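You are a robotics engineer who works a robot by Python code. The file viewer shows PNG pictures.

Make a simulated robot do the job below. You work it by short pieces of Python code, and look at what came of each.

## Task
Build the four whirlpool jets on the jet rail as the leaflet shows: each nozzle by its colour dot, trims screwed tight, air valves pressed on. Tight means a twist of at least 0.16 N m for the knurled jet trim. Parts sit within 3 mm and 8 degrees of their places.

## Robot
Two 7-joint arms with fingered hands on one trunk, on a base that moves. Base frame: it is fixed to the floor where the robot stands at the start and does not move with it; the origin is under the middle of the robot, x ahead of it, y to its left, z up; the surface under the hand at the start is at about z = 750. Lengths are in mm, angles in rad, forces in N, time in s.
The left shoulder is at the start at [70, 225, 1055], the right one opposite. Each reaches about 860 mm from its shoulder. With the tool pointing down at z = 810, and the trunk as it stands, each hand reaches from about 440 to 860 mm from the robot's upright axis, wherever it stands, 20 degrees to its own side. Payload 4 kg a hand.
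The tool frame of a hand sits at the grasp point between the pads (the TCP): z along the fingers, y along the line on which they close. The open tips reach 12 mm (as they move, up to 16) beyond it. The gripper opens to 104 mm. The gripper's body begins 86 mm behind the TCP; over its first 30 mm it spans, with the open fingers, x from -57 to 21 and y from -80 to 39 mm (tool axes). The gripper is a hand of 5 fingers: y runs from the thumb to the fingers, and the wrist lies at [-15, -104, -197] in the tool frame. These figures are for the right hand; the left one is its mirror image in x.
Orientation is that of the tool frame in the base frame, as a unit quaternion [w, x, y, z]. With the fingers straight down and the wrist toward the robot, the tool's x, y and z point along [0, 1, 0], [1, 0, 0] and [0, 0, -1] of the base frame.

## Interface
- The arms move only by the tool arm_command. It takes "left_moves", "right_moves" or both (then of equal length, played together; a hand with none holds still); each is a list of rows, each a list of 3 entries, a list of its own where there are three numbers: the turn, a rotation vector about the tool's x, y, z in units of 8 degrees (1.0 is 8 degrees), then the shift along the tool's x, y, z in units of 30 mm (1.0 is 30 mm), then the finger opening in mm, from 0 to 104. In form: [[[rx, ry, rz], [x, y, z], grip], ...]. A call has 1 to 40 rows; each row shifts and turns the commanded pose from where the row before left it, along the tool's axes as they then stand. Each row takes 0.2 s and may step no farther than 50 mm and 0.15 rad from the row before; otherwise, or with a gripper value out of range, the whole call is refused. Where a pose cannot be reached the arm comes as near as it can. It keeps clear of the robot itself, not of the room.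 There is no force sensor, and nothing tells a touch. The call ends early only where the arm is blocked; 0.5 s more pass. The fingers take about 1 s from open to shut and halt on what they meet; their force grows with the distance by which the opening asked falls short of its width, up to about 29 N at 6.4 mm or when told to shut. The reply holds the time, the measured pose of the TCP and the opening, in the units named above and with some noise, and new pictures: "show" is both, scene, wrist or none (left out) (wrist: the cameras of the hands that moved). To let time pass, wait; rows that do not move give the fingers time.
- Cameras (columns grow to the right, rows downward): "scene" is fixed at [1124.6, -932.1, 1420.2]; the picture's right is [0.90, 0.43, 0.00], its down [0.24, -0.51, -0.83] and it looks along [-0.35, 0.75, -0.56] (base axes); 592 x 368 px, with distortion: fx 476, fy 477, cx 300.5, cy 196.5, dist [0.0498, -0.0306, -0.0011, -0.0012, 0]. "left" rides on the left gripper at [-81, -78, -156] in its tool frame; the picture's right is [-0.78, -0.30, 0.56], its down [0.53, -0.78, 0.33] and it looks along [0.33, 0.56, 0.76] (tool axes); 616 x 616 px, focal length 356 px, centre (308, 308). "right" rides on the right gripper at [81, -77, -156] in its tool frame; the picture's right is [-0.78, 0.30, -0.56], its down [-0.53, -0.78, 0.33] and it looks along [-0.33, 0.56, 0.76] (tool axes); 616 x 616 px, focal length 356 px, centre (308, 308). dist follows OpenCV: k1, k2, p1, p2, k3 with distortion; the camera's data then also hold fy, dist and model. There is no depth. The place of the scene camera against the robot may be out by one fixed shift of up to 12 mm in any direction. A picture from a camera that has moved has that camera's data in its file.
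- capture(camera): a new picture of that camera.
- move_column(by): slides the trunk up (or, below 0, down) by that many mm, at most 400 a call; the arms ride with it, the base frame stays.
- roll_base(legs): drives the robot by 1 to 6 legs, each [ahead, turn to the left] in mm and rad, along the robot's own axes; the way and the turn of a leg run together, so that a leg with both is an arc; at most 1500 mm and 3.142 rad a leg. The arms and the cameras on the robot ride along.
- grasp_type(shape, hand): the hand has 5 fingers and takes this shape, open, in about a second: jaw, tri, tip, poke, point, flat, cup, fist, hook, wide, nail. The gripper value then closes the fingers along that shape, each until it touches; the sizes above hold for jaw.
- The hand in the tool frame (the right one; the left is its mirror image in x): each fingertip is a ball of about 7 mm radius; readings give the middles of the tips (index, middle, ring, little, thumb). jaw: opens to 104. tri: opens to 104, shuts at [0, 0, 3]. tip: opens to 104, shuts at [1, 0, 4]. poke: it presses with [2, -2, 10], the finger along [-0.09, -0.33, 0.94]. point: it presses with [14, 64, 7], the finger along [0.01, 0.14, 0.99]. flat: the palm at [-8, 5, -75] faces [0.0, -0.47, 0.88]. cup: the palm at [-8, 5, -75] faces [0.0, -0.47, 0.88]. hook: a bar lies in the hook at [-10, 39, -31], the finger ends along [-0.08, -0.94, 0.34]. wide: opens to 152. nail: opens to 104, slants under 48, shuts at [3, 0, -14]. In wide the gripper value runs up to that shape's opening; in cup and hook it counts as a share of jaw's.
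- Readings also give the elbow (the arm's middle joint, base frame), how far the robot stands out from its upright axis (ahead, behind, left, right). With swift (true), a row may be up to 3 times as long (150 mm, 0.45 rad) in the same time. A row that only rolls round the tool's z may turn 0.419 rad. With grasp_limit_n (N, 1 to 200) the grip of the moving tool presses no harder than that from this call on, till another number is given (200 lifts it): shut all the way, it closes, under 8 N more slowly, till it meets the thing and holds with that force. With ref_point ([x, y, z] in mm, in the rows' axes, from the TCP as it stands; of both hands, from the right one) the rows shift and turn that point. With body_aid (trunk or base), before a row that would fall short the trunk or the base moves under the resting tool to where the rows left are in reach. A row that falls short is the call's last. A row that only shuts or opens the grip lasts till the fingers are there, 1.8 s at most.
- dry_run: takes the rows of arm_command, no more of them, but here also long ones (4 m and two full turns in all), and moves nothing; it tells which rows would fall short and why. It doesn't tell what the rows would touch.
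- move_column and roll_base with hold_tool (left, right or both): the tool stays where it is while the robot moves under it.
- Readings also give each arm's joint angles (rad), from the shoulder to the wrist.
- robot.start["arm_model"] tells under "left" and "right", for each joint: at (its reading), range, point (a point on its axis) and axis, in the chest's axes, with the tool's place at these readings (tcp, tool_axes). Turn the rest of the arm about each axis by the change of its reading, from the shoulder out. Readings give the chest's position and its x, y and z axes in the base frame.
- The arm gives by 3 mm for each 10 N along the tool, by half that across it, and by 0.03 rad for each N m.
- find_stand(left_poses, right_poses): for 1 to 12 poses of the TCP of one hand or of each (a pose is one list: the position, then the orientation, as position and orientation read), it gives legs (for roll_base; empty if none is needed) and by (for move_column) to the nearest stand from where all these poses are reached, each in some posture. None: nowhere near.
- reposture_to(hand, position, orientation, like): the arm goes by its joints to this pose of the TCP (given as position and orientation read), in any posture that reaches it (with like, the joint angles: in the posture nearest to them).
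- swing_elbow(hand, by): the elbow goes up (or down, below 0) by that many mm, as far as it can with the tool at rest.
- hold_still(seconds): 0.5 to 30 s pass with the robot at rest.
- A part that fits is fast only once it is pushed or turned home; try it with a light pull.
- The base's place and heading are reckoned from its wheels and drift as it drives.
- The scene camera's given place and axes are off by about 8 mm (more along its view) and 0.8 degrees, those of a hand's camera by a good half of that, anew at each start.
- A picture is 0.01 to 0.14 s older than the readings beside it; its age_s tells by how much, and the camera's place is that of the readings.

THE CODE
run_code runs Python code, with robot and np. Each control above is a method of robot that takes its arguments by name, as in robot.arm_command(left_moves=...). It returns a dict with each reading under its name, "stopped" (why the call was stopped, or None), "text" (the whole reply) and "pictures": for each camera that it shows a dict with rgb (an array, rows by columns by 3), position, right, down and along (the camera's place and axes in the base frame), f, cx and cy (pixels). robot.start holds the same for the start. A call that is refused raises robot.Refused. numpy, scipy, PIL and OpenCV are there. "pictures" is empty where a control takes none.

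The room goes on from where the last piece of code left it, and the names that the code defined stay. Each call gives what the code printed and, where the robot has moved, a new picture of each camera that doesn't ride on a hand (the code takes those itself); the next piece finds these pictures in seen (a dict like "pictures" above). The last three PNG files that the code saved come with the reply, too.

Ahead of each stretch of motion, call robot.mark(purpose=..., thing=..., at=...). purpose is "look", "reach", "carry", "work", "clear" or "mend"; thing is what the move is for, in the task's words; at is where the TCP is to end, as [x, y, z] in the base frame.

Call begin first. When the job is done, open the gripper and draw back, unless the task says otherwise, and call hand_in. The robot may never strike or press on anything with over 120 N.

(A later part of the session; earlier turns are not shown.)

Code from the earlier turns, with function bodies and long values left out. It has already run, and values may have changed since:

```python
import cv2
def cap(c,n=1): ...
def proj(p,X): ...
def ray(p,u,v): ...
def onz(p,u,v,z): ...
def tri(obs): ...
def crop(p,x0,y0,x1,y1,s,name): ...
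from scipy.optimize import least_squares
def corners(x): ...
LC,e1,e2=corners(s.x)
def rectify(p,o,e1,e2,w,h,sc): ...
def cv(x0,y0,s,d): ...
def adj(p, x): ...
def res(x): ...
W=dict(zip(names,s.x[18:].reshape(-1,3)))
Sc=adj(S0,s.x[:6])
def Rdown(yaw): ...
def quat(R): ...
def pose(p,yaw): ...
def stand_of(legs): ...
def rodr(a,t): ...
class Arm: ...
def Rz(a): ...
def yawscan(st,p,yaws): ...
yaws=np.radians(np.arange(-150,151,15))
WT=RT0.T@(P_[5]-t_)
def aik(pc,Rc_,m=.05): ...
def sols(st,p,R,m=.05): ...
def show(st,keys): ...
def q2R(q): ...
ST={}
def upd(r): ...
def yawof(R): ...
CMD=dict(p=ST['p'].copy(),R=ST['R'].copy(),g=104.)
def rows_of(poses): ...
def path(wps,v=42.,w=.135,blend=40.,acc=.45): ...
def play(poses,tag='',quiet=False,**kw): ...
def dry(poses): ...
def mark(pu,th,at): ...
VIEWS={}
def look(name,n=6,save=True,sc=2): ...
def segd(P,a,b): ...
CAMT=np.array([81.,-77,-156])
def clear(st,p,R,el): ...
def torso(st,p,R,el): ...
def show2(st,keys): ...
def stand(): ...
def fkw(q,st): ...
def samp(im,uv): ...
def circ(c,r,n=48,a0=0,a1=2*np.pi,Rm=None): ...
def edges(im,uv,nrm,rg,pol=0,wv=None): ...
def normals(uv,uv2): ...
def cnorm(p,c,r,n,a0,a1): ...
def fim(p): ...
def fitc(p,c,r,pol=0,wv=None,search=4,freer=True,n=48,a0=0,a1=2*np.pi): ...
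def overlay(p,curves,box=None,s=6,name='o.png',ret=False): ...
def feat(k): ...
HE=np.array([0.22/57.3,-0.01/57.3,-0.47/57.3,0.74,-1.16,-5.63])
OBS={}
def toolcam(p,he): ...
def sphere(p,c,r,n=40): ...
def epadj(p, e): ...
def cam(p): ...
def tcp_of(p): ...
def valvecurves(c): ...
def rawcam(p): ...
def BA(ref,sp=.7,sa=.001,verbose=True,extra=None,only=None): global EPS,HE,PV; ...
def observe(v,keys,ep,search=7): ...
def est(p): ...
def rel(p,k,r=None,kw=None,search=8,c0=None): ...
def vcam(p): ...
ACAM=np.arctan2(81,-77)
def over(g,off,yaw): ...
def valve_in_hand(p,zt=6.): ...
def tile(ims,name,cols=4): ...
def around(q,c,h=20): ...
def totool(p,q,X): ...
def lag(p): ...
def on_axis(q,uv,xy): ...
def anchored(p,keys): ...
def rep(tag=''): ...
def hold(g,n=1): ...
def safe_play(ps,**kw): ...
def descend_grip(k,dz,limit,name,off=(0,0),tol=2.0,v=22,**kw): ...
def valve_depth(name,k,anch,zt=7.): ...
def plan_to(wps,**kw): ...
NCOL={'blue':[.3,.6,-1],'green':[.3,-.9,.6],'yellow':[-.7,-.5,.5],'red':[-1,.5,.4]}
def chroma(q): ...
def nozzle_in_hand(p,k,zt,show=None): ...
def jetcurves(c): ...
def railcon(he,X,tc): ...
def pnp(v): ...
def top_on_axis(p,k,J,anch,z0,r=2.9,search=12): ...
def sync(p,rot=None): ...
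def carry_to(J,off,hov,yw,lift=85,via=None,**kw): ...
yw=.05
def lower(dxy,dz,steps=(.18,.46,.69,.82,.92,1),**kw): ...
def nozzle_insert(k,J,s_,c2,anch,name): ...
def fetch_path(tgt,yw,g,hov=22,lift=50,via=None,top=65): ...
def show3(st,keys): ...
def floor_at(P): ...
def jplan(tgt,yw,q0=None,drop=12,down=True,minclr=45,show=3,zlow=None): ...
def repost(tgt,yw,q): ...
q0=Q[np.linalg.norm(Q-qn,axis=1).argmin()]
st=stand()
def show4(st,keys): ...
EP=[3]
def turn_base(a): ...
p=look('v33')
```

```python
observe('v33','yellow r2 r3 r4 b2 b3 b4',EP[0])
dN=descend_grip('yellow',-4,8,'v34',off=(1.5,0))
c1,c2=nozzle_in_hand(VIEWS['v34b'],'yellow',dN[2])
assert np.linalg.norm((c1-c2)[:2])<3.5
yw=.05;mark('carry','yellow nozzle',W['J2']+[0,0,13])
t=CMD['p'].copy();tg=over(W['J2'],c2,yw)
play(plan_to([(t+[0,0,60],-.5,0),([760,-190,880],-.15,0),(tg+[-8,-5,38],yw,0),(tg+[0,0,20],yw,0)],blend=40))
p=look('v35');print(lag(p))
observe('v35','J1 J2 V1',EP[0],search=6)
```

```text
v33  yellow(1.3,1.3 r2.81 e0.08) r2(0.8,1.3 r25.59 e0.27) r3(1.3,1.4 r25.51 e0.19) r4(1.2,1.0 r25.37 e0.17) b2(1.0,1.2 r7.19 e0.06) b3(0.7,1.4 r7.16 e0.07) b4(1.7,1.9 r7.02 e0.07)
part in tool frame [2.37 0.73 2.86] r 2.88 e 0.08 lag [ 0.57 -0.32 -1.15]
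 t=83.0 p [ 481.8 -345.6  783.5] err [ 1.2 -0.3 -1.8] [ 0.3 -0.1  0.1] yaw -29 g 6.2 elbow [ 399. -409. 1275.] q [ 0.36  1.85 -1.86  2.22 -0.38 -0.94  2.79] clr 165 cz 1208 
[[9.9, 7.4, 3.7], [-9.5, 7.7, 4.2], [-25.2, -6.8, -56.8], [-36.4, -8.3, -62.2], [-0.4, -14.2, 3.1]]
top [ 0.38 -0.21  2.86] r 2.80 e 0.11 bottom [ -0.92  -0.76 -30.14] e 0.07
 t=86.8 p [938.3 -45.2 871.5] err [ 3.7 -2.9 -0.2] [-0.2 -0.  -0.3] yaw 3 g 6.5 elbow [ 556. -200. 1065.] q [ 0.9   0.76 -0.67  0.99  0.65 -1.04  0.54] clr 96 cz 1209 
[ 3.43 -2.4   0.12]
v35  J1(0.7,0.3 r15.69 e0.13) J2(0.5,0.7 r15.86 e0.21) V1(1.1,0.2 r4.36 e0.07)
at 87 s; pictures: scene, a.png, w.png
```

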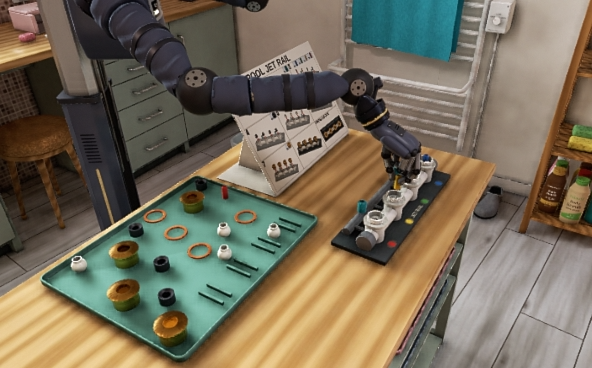

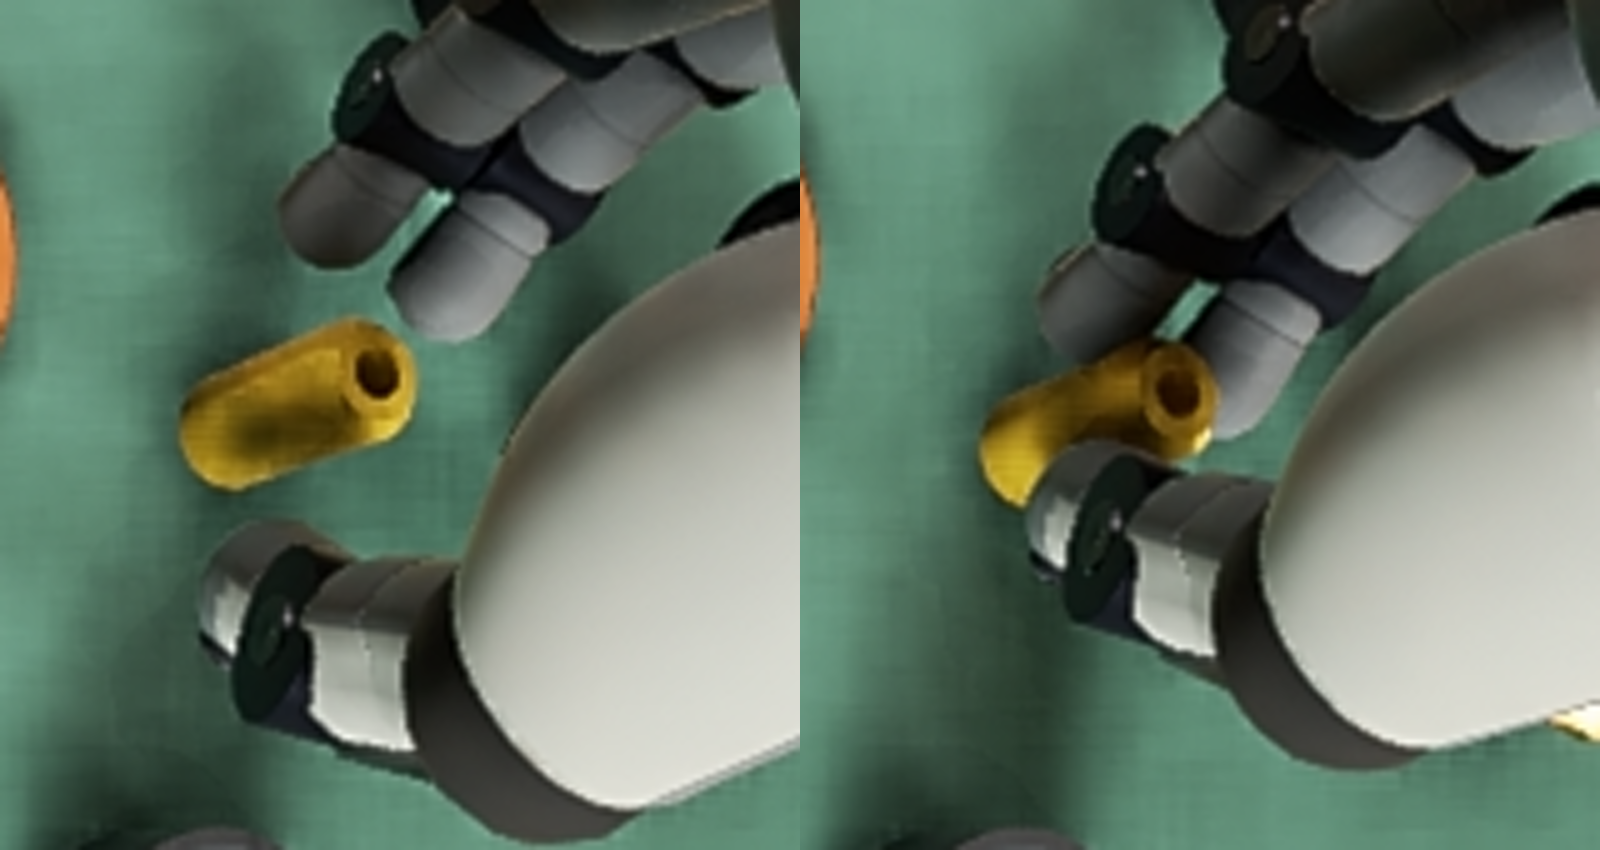

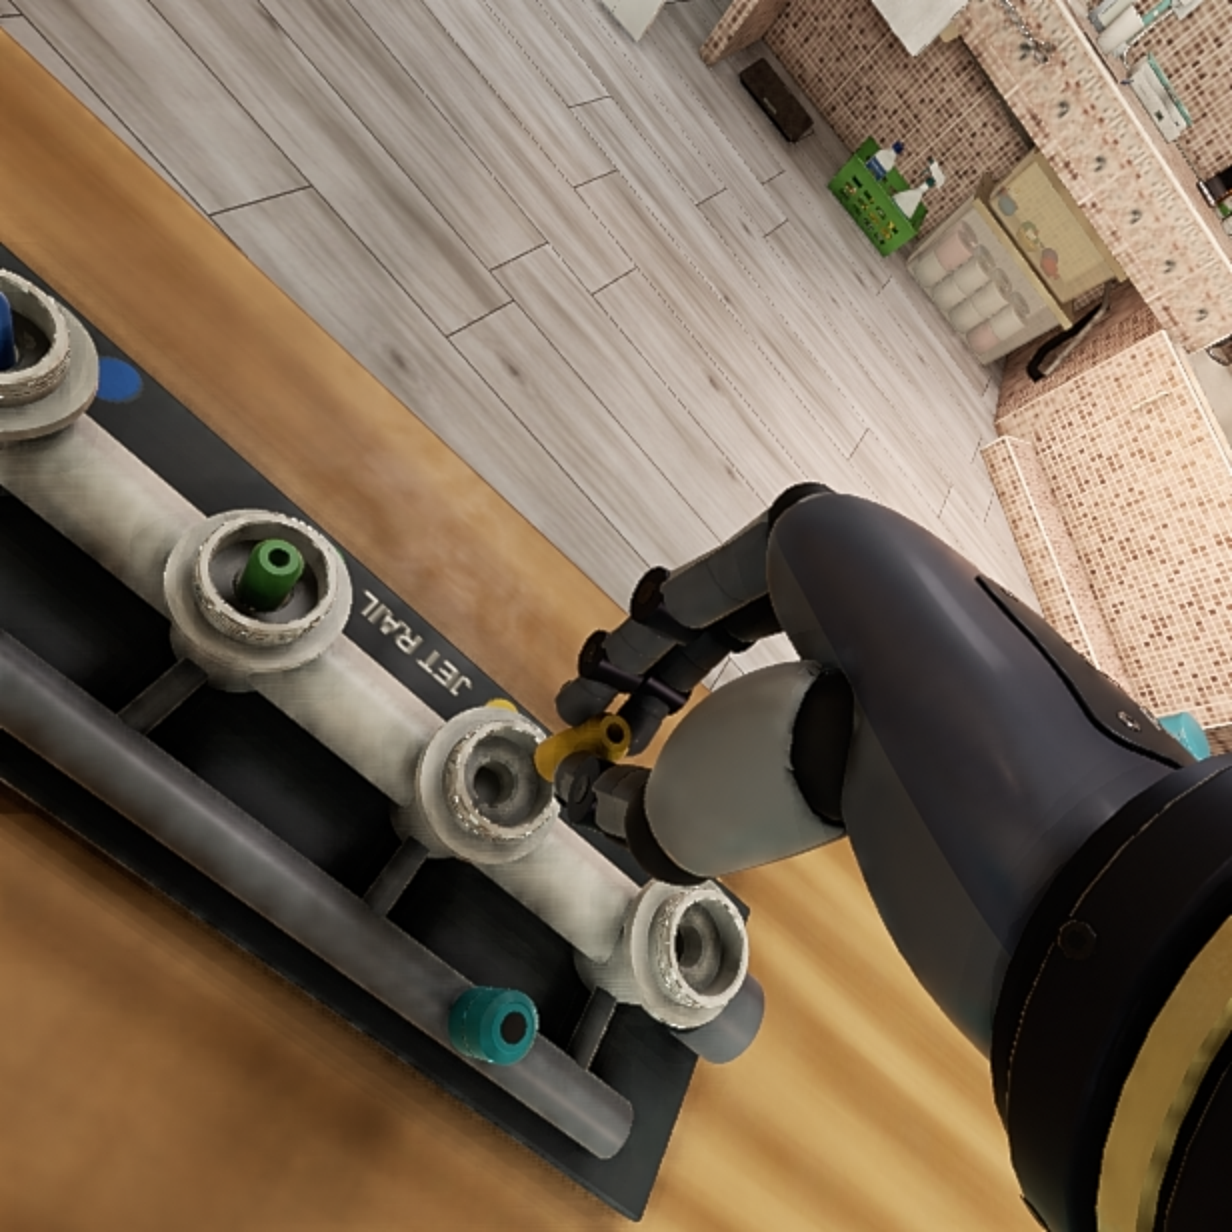

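```python
def pnp(v,quiet=False):
    p=VIEWS[v];r0=rawcam(p);X=np.array([W[k] for k in OBS[v]]);U=np.array(list(OBS[v].values()))
    mk=lambda x:epadj(adj(r0,HE+x[:6]),x[6:])
    f=lambda x:np.r_[((proj(mk(x),X)-U)/.25).ravel(),x[:3]/.001,x[3:6]/.7,x[6:]/[2,2,.003]]
    s=least_squares(f,np.zeros(9),x_scale=[.001]*3+[1]*5+[.001]);q=mk(s.x)
    if not quiet:print('pnp shift',q['position']-adj(r0,HE)['position'],'res px',(s.fun[:-9]*.25).round(1))
    q['rgb']=p['rgb'];q['fim']=fim(p);return q
def nozzle_insert(k,J,s_,c1,c2,anch,name):
    p=VIEWS[list(VIEWS)[-1]];l0=lag(p)
    lower((s_-c2)[:2],-s_[2]-12-13.3)
    p=look(name+'a',save=False);dl=lag(p)-l0;print('lag change',dl)
    q=vcam(p);c,r,e=fitc(q,c1,2.9,search=5,**feat(k)[1]);print('top moved',c-c1)
    if dl[2]>2.7 or np.linalg.norm(c-c1)>1.6: crop(p,215,320,345,420,9,'a.png');raise RuntimeError('check')
    mark('clear',k+' nozzle',CMD['p']+[0,0,40]);play(hold(26),quiet=True)
    p2=look(name+'b',save=False);top_on_axis(p2,k,J,anch,W[J][2]+10)
    tile([cv2.resize(x['rgb'][320:430,215:345],None,fx=6,fy=6,interpolation=cv2.INTER_CUBIC) for x in(p,p2)],'a.png')
observe('v35','J3',EP[0],search=4)
q=pnp('v35');s_,up=totool(p,q,W['J2']-[0,0,12]);c1,c2=nozzle_in_hand(p,'yellow',2.9,'b.png');print(s_,up)
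assert np.linalg.norm((c1-c2)[:2])<3 and np.linalg.norm((s_-c2)[:2])<7
nozzle_insert('yellow','J2',s_,c1,c2,['V1','J3'],'v36')
```

```text
v35  J3(1.1,1.0 r16.29 e0.26)
pnp shift [-0.66 -0.79 -0.61] res px [ 0.1 -0.3  0.5 -0.5 -0.6  0.4  0.1  0.4]
top [ 1.99 -0.91  2.9 ] r 2.82 e 0.09 bottom [ -0.08  -0.54 -30.1 ] e 0.15
[ -3.51   2.78 -61.64] [ 0. -0.  1.]
 t=88.4 p [932.5 -41.5 834.4] err [ 1.5 -2.3 -0.9] [-0.2 -0.2 -0.3] yaw 3 g 5.5 elbow [ 551. -196. 1049.] q [ 0.85  0.73 -0.68  0.95  0.62 -0.97  0.56] clr 87 cz 1209 
lag change [-1.85 -0.31 -0.95]
top moved [-0.2  -0.45  0.  ]
yellow top over rim 9.7 side [-0.51 -0.55] r 2.82 e 0.08 anchor [-0.21 -1.49  0.  ]
at 90 s; pictures: scene, b.png, a.png
```

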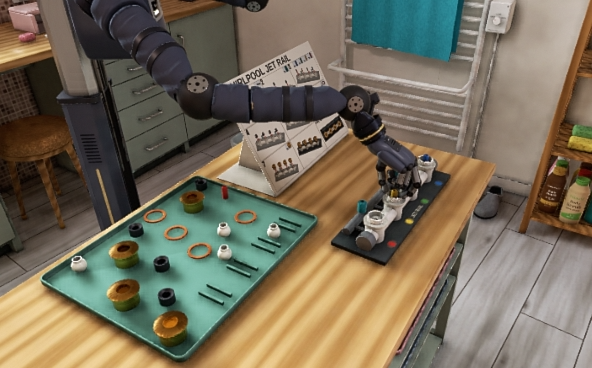

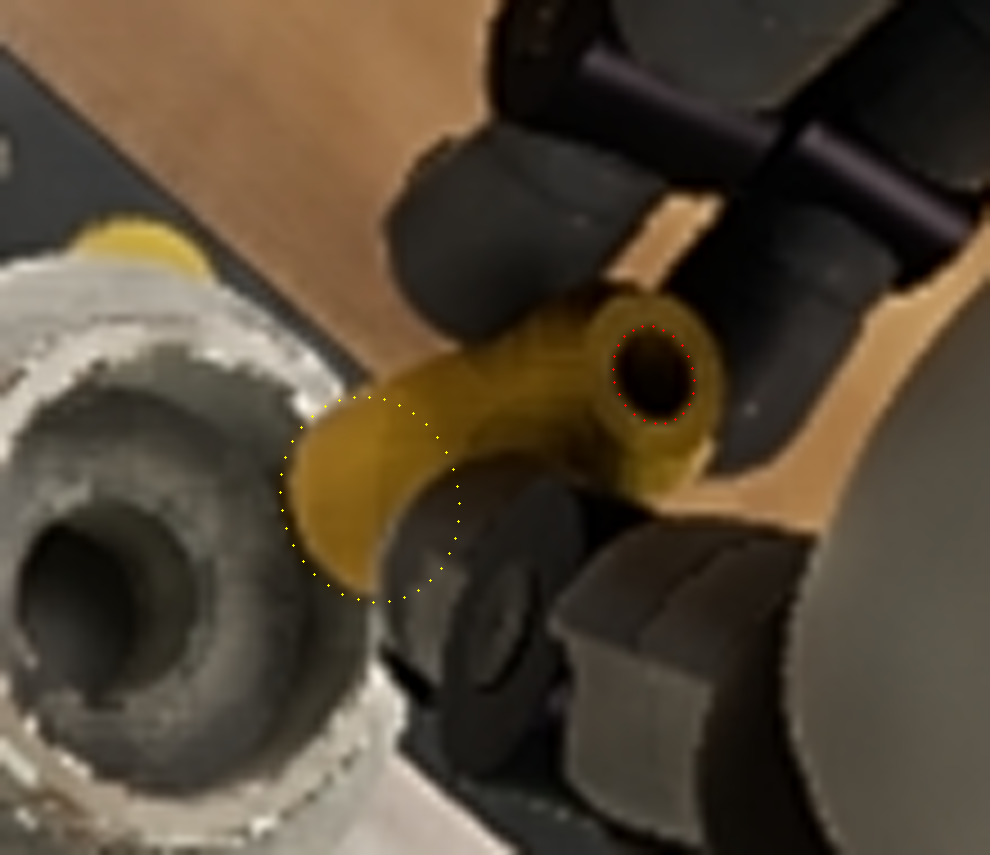

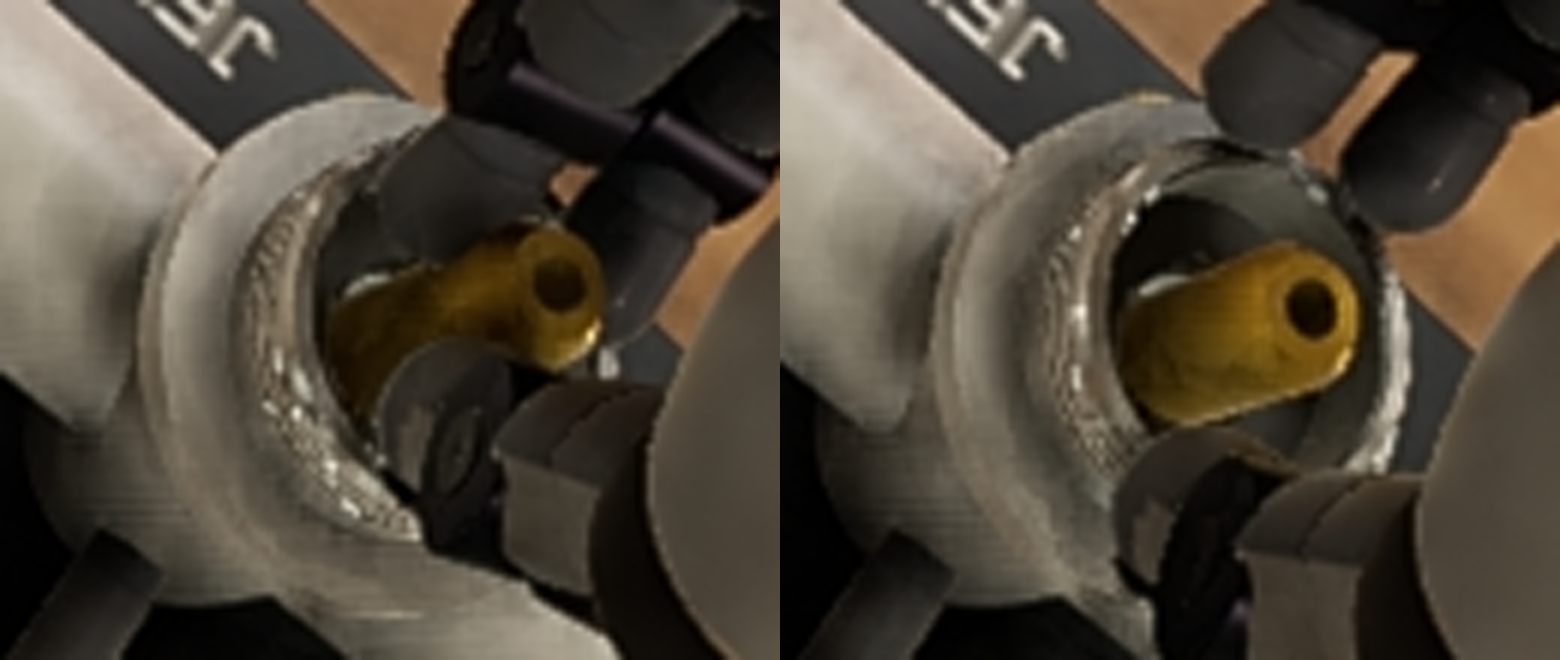

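```python
uu,vv=np.meshgrid(np.linspace(0,1,42),np.linspace(0,1,31))
LEAF=(LC[0]+uu[...,None]*(LC[1]-LC[0])+vv[...,None]*(LC[3]-LC[0])).reshape(-1,3)
def handclr(p,R):
    T=lambda v:p+R@np.array(v,float)
    return min(segd(LEAF,T(WT),T([-15,-30,-105]))-48,segd(LEAF,T(CAMT),T([45,-95,-165]))-30,segd(LEAF,T([5,25,-75]),T([9,45,-30]))-14,segd(LEAF,T([9,45,-30]),T([9,25,3]))-11,segd(LEAF,T([3,-55,-90]),T([0,-25,3]))-22)
def pathclr(ps): return min(handclr(p,R) for p,R,g in ps)
sync(VIEWS['v36b'])
t=CMD['p'].copy()
for y_ in (.3,.45,.6):
    ps=path([(t+[0,0,48],yw,28),([720,-230,875],.15,30),([545,-200,845],y_,30),(W['red']+[0,-6,48],y_,30),(W['red']+[0,0,22],y_,30)],blend=40)
    print(y_,len(ps),pathclr(ps),handclr(W['red']-[0,0,4],Rdown(y_)),dry(ps))
print(onz(Sc,239,165,752),onz(Sc,262,172,752))
```

```text
0.3 16 33.8806707933447 40.17403460982462 every row is in reach
right fingertips at the last pose, as now bent (base frame): [[547.0, -113.0, 805.0], [553.0, -130.0, 805.0], [531.0, -153.0, 867.0], [533.0, -164.0, 873.0], [510.0, -134.0, 806.0]]
0.45 16 30.702184196647373 38.22699950152887 every row is in reach
right fingertips at the last pose, as now bent (base frame): [[545.0, -111.0, 805.0], [553.0, -127.0, 805.0], [535.0, -153.0, 867.0], [539.0, -163.0, 873.0], [512.0, -137.0, 806.0]]
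0.6 16 28.519046752652862 38.114878517053114 every row is in reach
right fingertips at the last pose, as now bent (base frame): [[542.0, -109.0, 805.0], [553.0, -123.0, 805.0], [539.0, -152.0, 867.0], [544.0, -162.0, 873.0], [513.0, -139.0, 806.0]]
[478.78  31.67 752.  ] [555.26  24.53 752.  ]
at 90 s; pictures: scene
```

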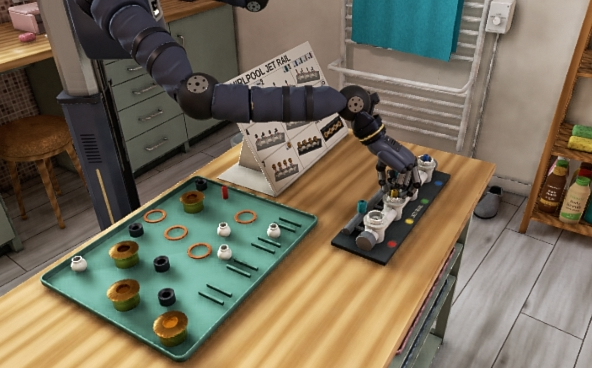

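```python
mark('reach','red nozzle',W['red']+[0,0,-4])
y_=.35
play(plan_to([(t+[0,0,48],yw,28),([720,-230,875],.15,30),([545,-205,845],y_,30),(W['red']+[0,-8,48],y_,30),(W['red']+[0,0,22],y_,30)],blend=40))
p=look('v37');print(lag(p),rel(p,'red',search=12))
```

```text
t=93.6 p [ 530.2 -129.5  808.1] err [-0.8 -2.5 -0.9] [-0.2 -0.1 -0.3] yaw 20 g 29.4 elbow [ 427. -404. 1221.] q [ 0.57  1.67 -1.63  2.4  -0.17 -0.84  1.82] clr 38 cz 1207 
[-1.29 -2.46  0.  ] (array([ 529.78, -125.61,  787.  ]), array([ 531.07, -123.15,  787.  ]), np.float64(2.848000636535216), np.float64(0.07933511595127085))
at 94 s; pictures: scene, w.png
```

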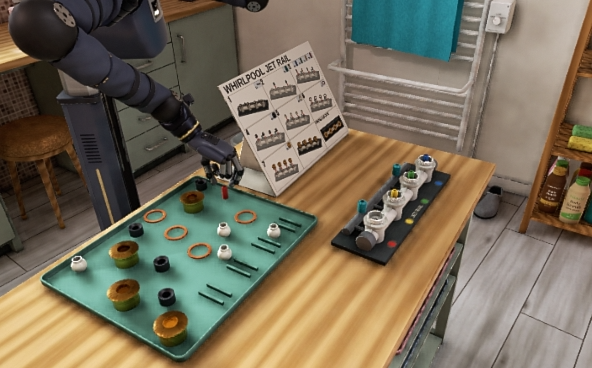

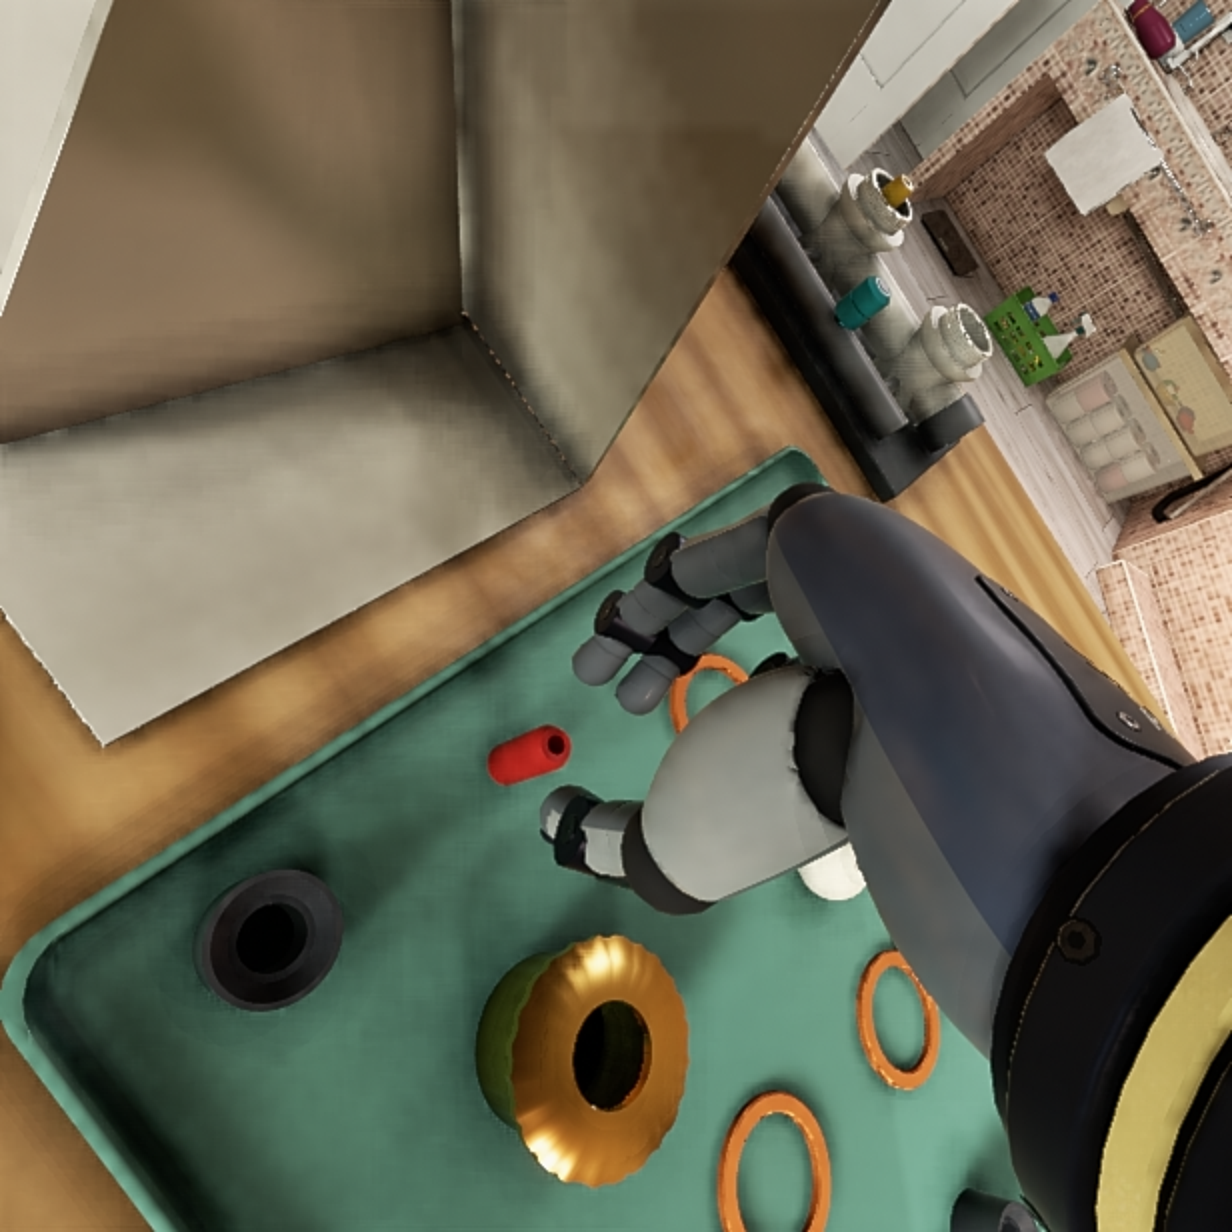

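```python
W['red']=rel(p,'red',search=12)[0]
dN=descend_grip('red',-4,8,'v38',off=(1.2,0))
c1,c2=nozzle_in_hand(VIEWS['v38b'],'red',dN[2])
assert np.linalg.norm((c1-c2)[:2])<3.5
yw=0.;mark('carry','red nozzle',W['J1']+[0,0,13])
t=CMD['p'].copy();tg=over(W['J1'],c2,yw)
ps=plan_to([(t+[0,-4,52],y_,0),([560,-205,850],y_,0),([720,-215,880],.15,0),(tg+[-8,-2,38],yw,0),(tg+[0,0,20],yw,0)],blend=35);print(pathclr(ps));assert pathclr(ps)>22
play(ps)
p=look('v39');print(lag(p))
observe('v39','J1 J2 V1',EP[0],search=6)
q=pnp('v39');s_,up=totool(p,q,W['J1']-[0,0,12]);c1,c2=nozzle_in_hand(p,'red',dN[2],'b.png');print(s_,up)
```

```text
part in tool frame [ 0.5  -0.12  4.69] r 2.89 e 0.07 lag [-0.05 -2.28 -0.69]
 t=96.3 p [ 531.  -125.2  782.6] err [ 1.1 -1.6 -0.4] [-0.2 -0.1 -0.3] yaw 20 g 4.7 elbow [ 434. -397. 1196.] q [ 0.55  1.6  -1.66  2.34 -0.23 -0.86  1.86] clr 40 cz 1207 
[[9.1, 9.4, 4.2], [-8.4, 8.9, 4.4], [-24.9, -6.5, -59.6], [-36.2, -7.8, -65.8], [-0.7, -12.4, 3.4]]
top [1.22 0.24 4.69] r 2.88 e 0.05 bottom [  0.37   0.44 -28.31] e 0.17
33.41453862740274
 t=99.6 p [ 917.8 -139.3  870.1] err [-1.7 -0.6  0.3] [-0.2  0.1  0.2] yaw 0 g 4.6 elbow [ 526. -273. 1076.] q [ 0.75  0.97 -0.62  1.13  0.78 -1.    0.54] clr 149 cz 1209 
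[-1.83 -0.55 -0.18]
v39  J1(0.6,0.6 r16.20 e0.10) J2(0.2,0.7 r16.20 e0.14) V1(0.6,0.4 r4.40 e0.08)
pnp shift [-0.45 -0.36  0.12] res px [-0.  -0.1  0.2 -0.  -0.2  0.1]
top [ 1.78 -0.25  4.69] r 2.84 e 0.08 bottom [  0.66  -0.66 -28.31] e 0.20
[  3.06   1.86 -60.22] [-0. -0.  1.]
at 100 s; pictures: scene, a.png, w.png, b.png
```

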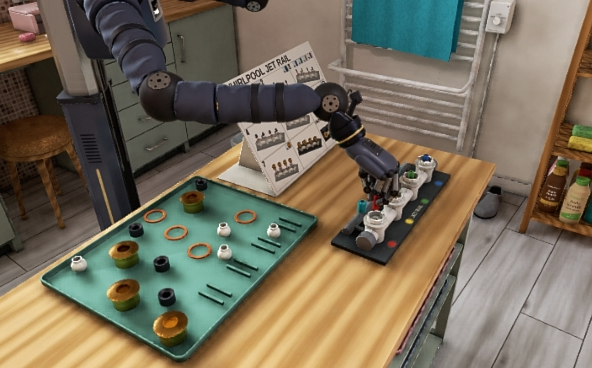

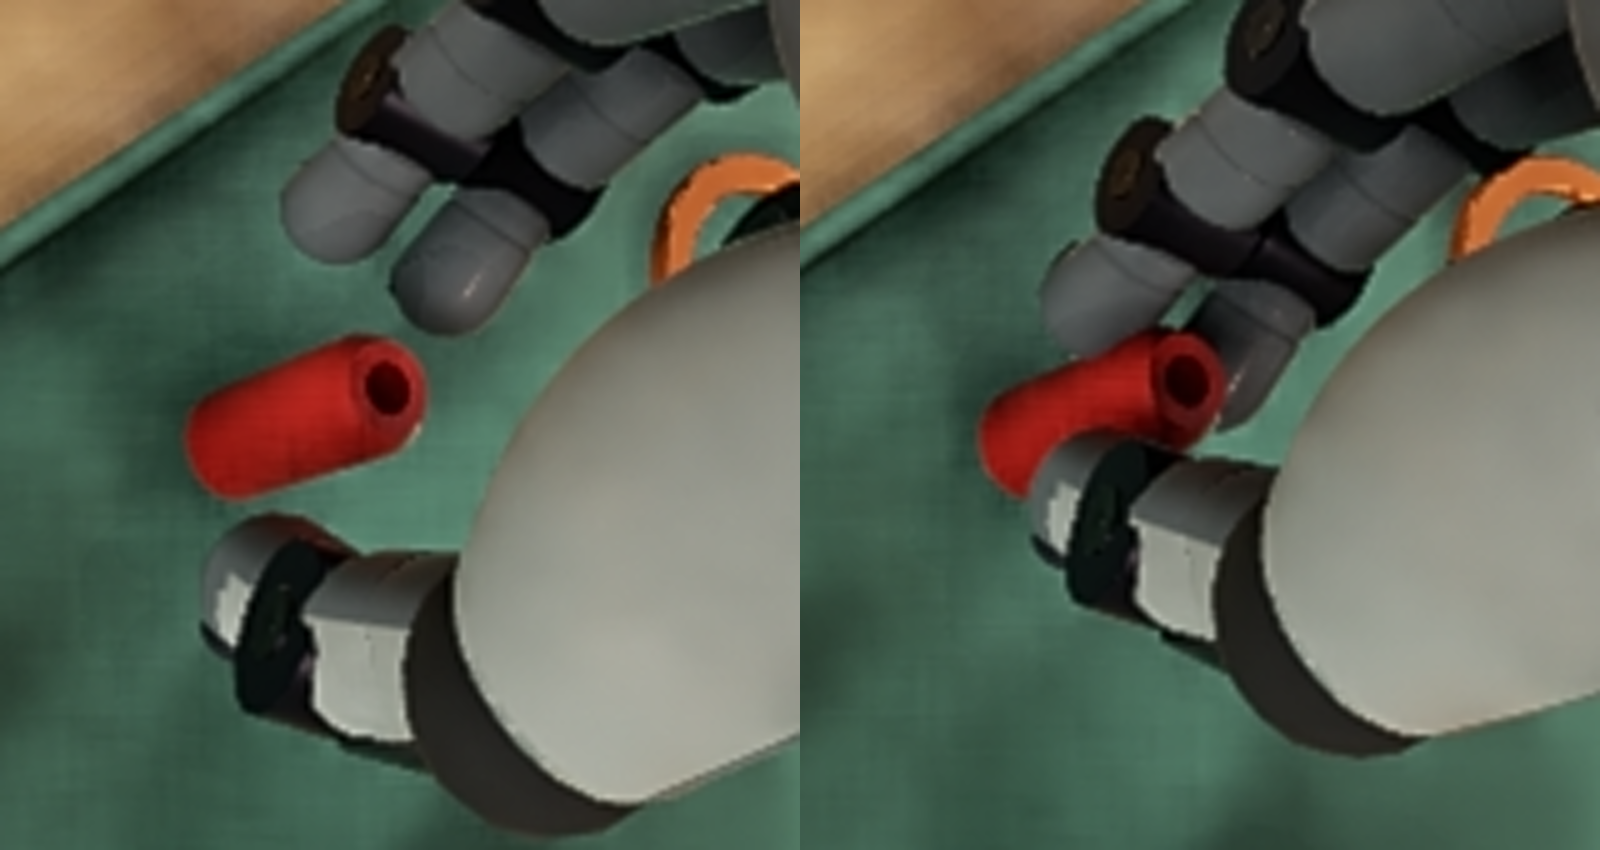

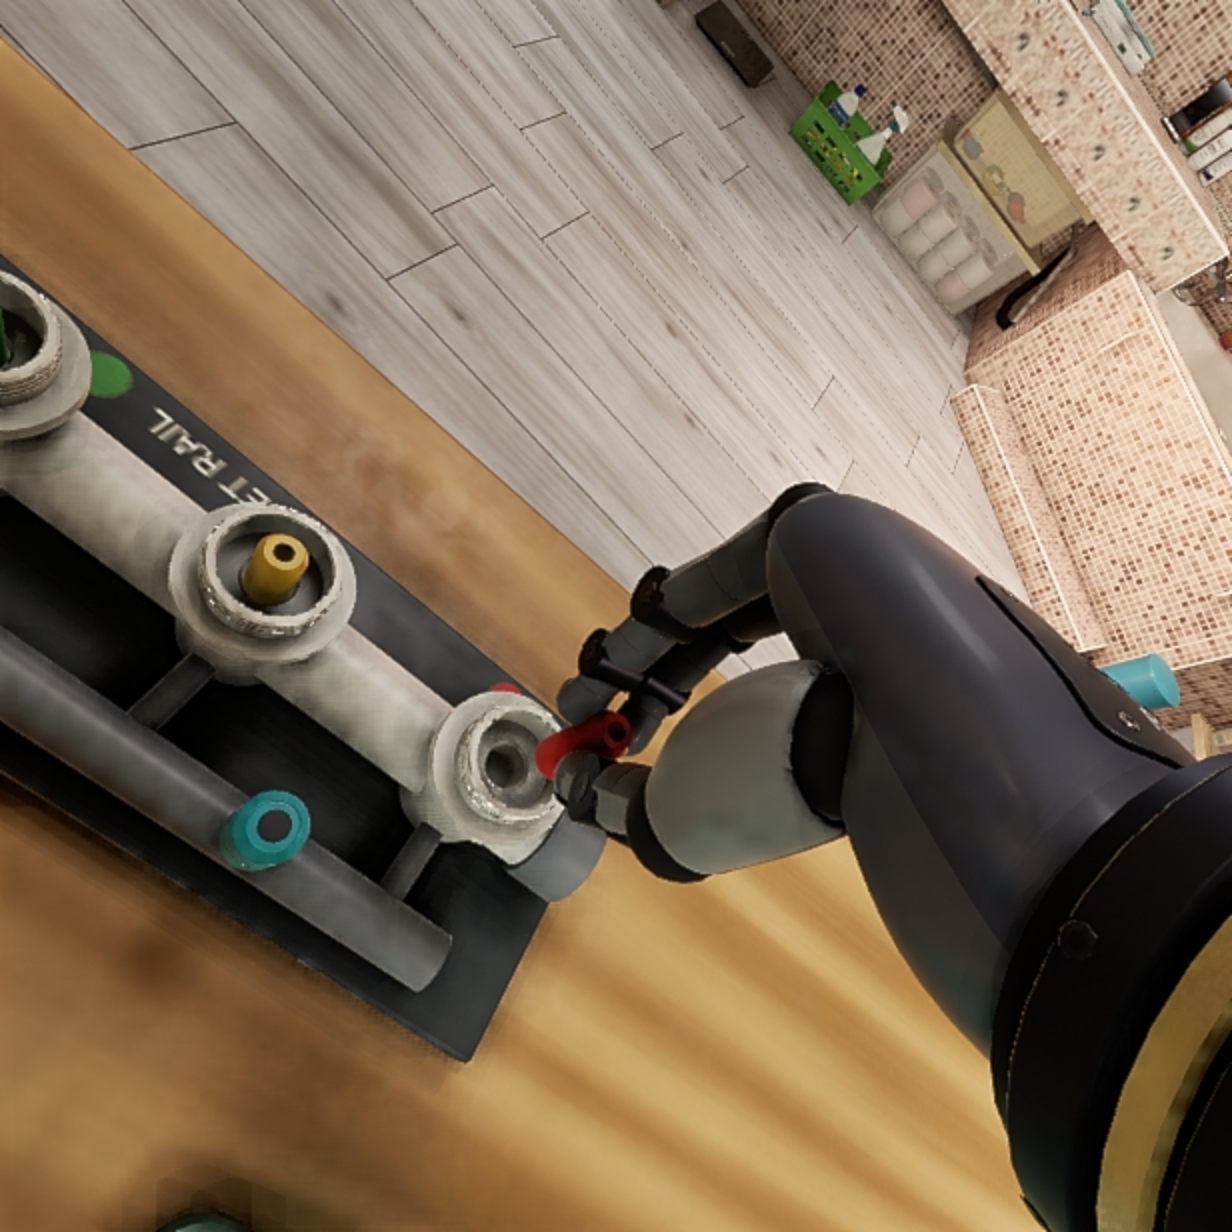

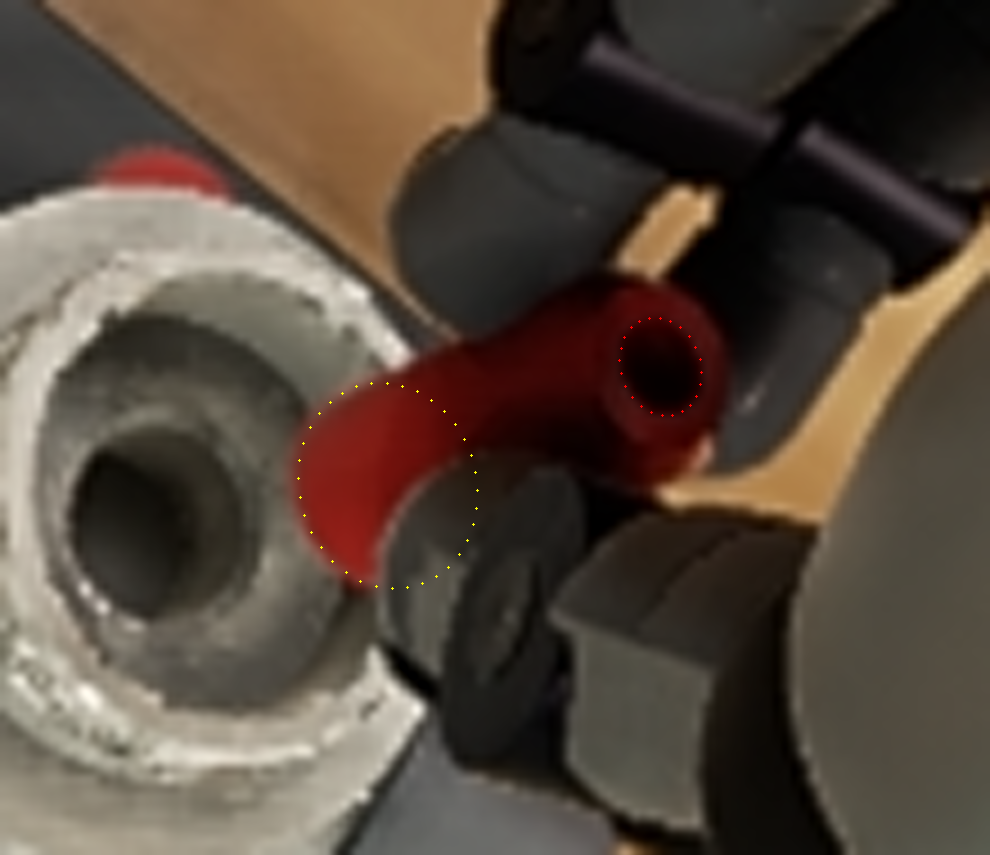

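```python
nozzle_insert('red','J1',s_-[0,0,.8],c1,c2+[-.1,.4,0],['V1','J2'],'v40')
```

```text
t=101.3 p [ 920.6 -136.8  837.8] err [-1.4 -0.3  3.7] [-0.2 -0.1  0.2] yaw 0 g 5.0 elbow [ 528. -258. 1063.] q [ 0.73  0.92 -0.63  1.04  0.75 -0.93  0.53] clr 135 cz 1209 
lag change [0.47 0.29 3.96]
top moved [-1.31 -2.65  0.  ]
Traceback (most recent call last):
  File "code69", line 2, in <module>
    nozzle_insert('red','J1',s_-[0,0,.8],c1,c2+[-.1,.4,0],['V1','J2'],'v40')
    ~~~~~~~~~~~~~^^^^^^^^^^^^^^^^^^^^^^^^^^^^^^^^^^^^^^^^^^^^^^^^^^^^^^^^^^^
  File "code65", line 14, in nozzle_insert
    if dl[2]>2.7 or np.linalg.norm(c-c1)>1.6: crop(p,215,320,345,420,9,'a.png');raise RuntimeError('check')
                                                                                ^^^^^^^^^^^^^^^^^^^^^^^^^^^
RuntimeError: check
at 101 s; pictures: scene, a.png
```

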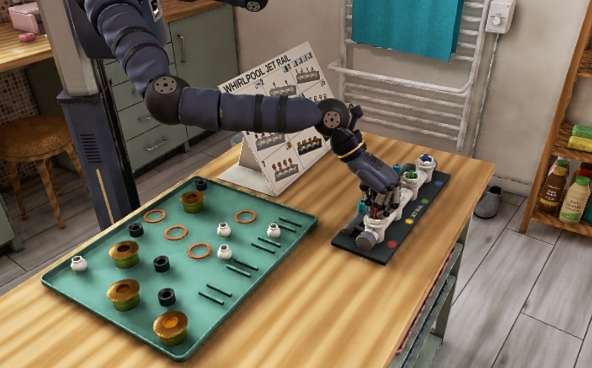

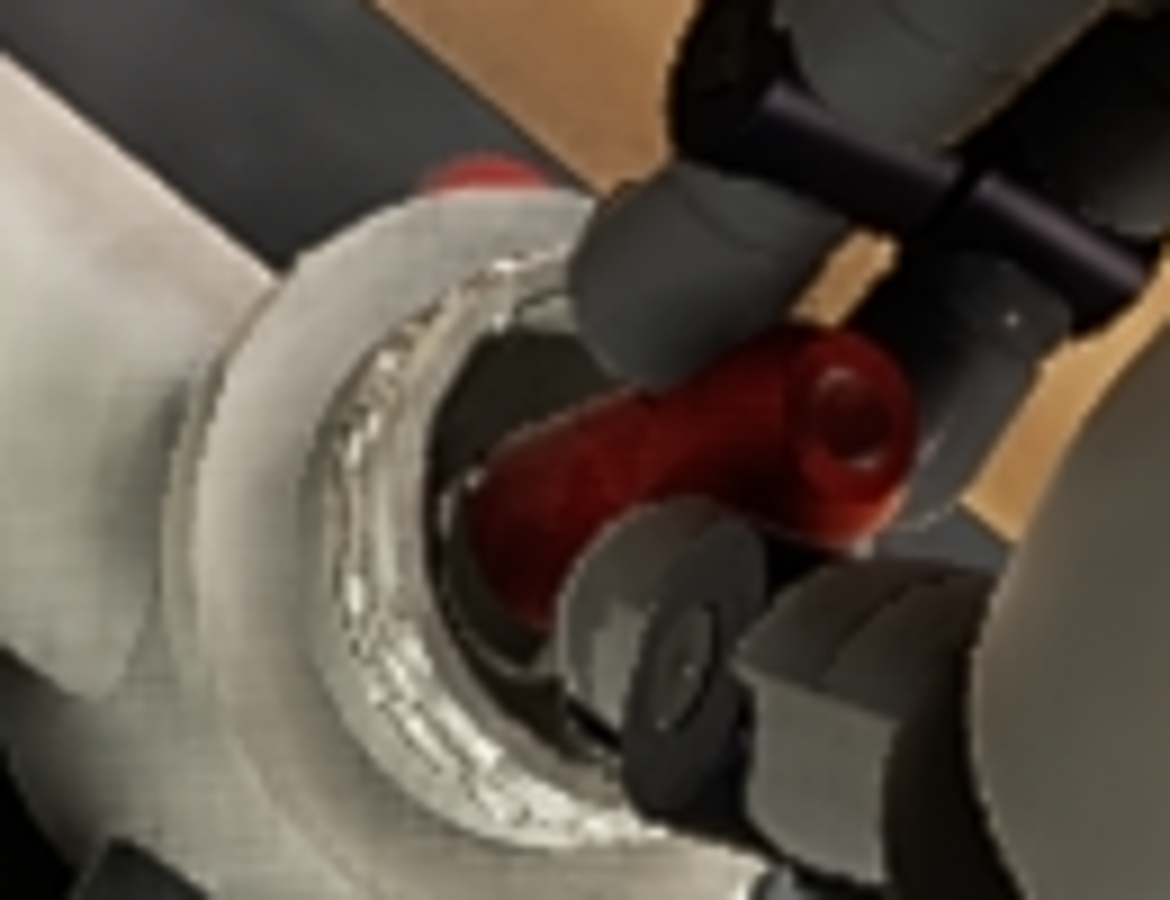

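```python
p=VIEWS['v40a'];observe('v40a','J2 V1',EP[0],search=6);q=pnp('v40a');s_,up=totool(p,q,W['J1']-[0,0,12]);print(s_)
qv=vcam(p);c2,r2,e2=fitc(chroma(qv),[.5,0,s_[2]],7.0,search=4,freer=False,wv=NCOL['red'],a0=ACAM-1.5,a1=ACAM+.9,n=24);print(c2,e2)
qv['rgb']=np.clip(255*(p['rgb']/255.)**.65,0,255).astype(np.uint8)
overlay(qv,[circ(s_,7.7,36),circ(c2,7,36),circ(s_+[0,0,12],15.8,60),circ(s_,26,90)],box=[230,335,330,420],s=12,name='a.png')
```

```text
v40a  J2(-1.1,0.9 r16.04 e0.27) V1(-0.6,0.8 r4.42 e0.07)
pnp shift [ 0.61 -0.68  0.66] res px [ 0.1 -0.1 -0.1  0.1]
[ -1.22  -0.39 -29.04]
[  0.23  -0.93 -29.04] 0.18175648364572444
at 101 s; pictures: a.png
```

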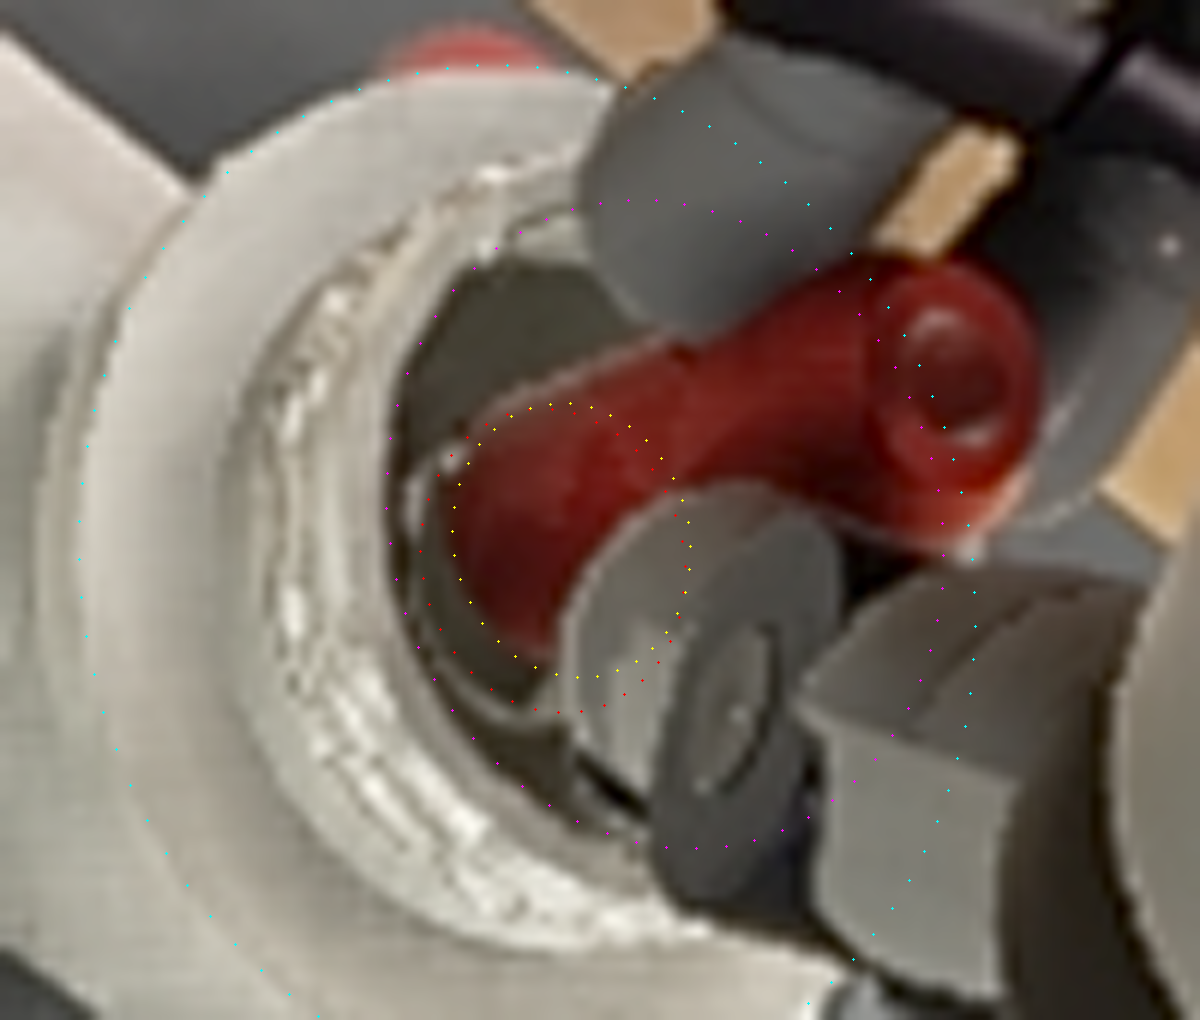

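```python
mark('mend','red nozzle',W['J1']+[0,0,13])
t=CMD['p'].copy();d=Rz(yw)@[-1.8,.4,0]
play([(t+[0,0,3],CMD['R'],0),(t+d*.5+[0,0,5],CMD['R'],0),(t+d+[0,0,5],CMD['R'],0),(t+d+[0,0,3],CMD['R'],0),(t+d+[0,0,1],CMD['R'],0),(t+d,CMD['R'],0)])
p=look('v41',save=False);print(lag(p));observe('v41','J2 V1',EP[0],search=6);q=pnp('v41');s_,up=totool(p,q,W['J1']-[0,0,12]);print(s_)
qv=vcam(p);qv['rgb']=np.clip(255*(p['rgb']/255.)**.65,0,255).astype(np.uint8)
overlay(qv,[circ(s_,7.7,36),circ(s_+[0,0,12],15.8,60),circ(s_,26,90)],box=[230,335,330,420],s=10,name='a.png')
```

```text
t=103.0 p [ 919.9 -137.   835.9] err [-0.3 -0.9  1.8] [-0.3  0.   0.2] yaw 0 g 3.9 elbow [ 527. -264. 1061.] q [ 0.72  0.92 -0.63  1.06  0.74 -0.93  0.54] clr 138 cz 1209 
[-1.16 -0.97  1.88]
v41  J2(-0.1,0.8 r15.91 e0.32) V1(0.4,0.2 r4.46 e0.11)
pnp shift [-0.23 -0.11  0.25] res px [ 0.3 -0.  -0.2  0. ]
[  1.56  -0.35 -26.71]
at 103 s; pictures: scene, a.png
```

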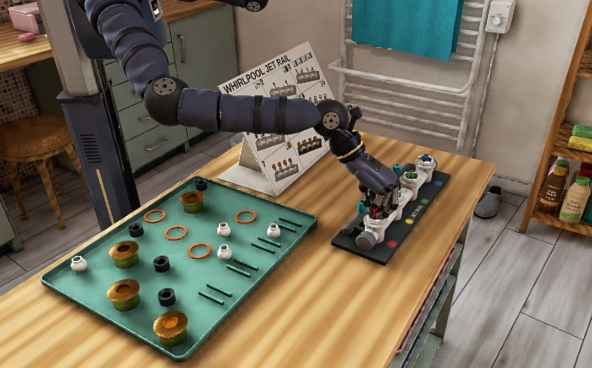

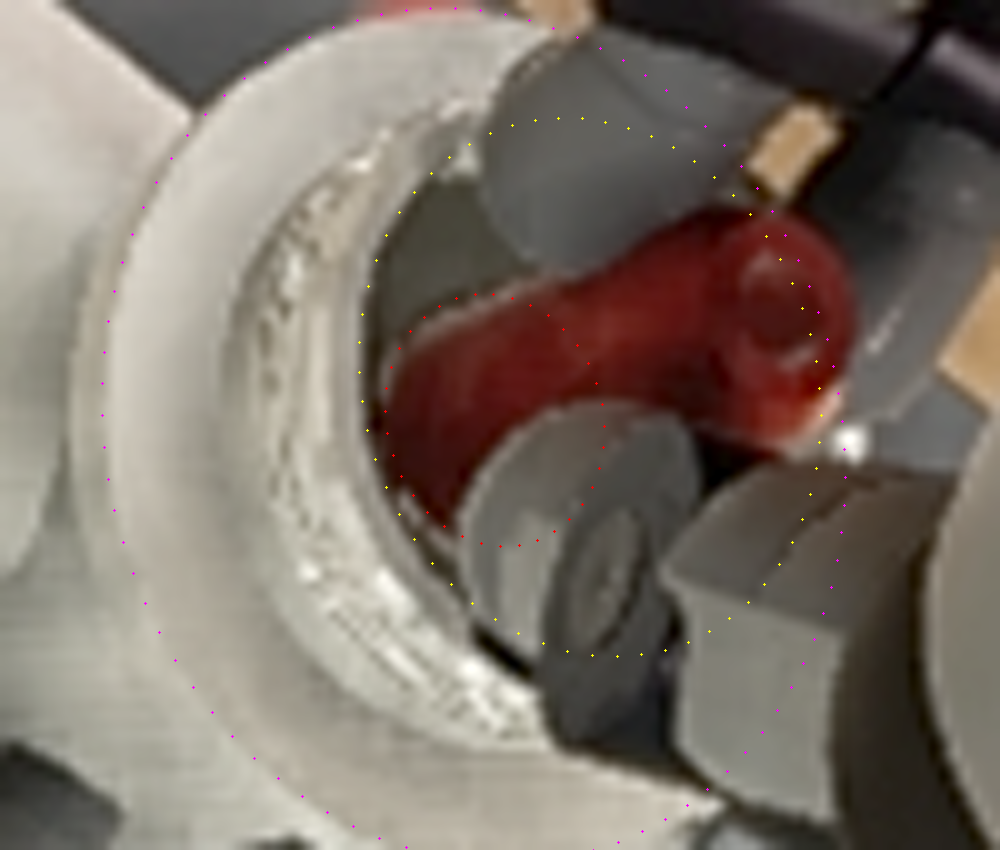

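```python
t=CMD['p'].copy();d=Rz(yw)@[.9,.3,0]
play([(t+d+[0,0,.5],CMD['R'],0),(t+d-[0,0,.5],CMD['R'],0)])
p=look('v42',save=False);print(lag(p));observe('v42','J2 V1',EP[0],search=6);q=pnp('v42');s_,up=totool(p,q,W['J1']-[0,0,12]);print(s_,ST['r']['right_fingertips'])
qv=vcam(p);qv['rgb']=np.clip(255*(p['rgb']/255.)**.65,0,255).astype(np.uint8)
overlay(qv,[circ(s_,7.7,36)],box=[230,335,330,420],s=10,name='a.png')
```

```text
t=103.9 p [ 921.4 -137.4  834.9] err [ 0.3 -1.6  1.3] [-0.3  0.   0.2] yaw 0 g 4.9 elbow [ 527. -260. 1063.] q [ 0.73  0.92 -0.63  1.04  0.75 -0.92  0.53] clr 136 cz 1209 
[-0.24 -1.81  1.53]
v42  J2(0.8,0.3 r16.21 e0.22) V1(0.9,-0.0 r4.45 e0.07)
pnp shift [-0.76  0.04 -0.23] res px [ 0.1  0.  -0.1 -0. ]
[  0.02  -0.21 -25.38] [[9.7, 7.5, 3.5], [-9.1, 7.7, 4.5], [-25.4, -3.4, -65.6], [-37.1, -6.6, -69.3], [-0.7, -12.4, 3.4]]
at 104 s; pictures: scene, a.png
```

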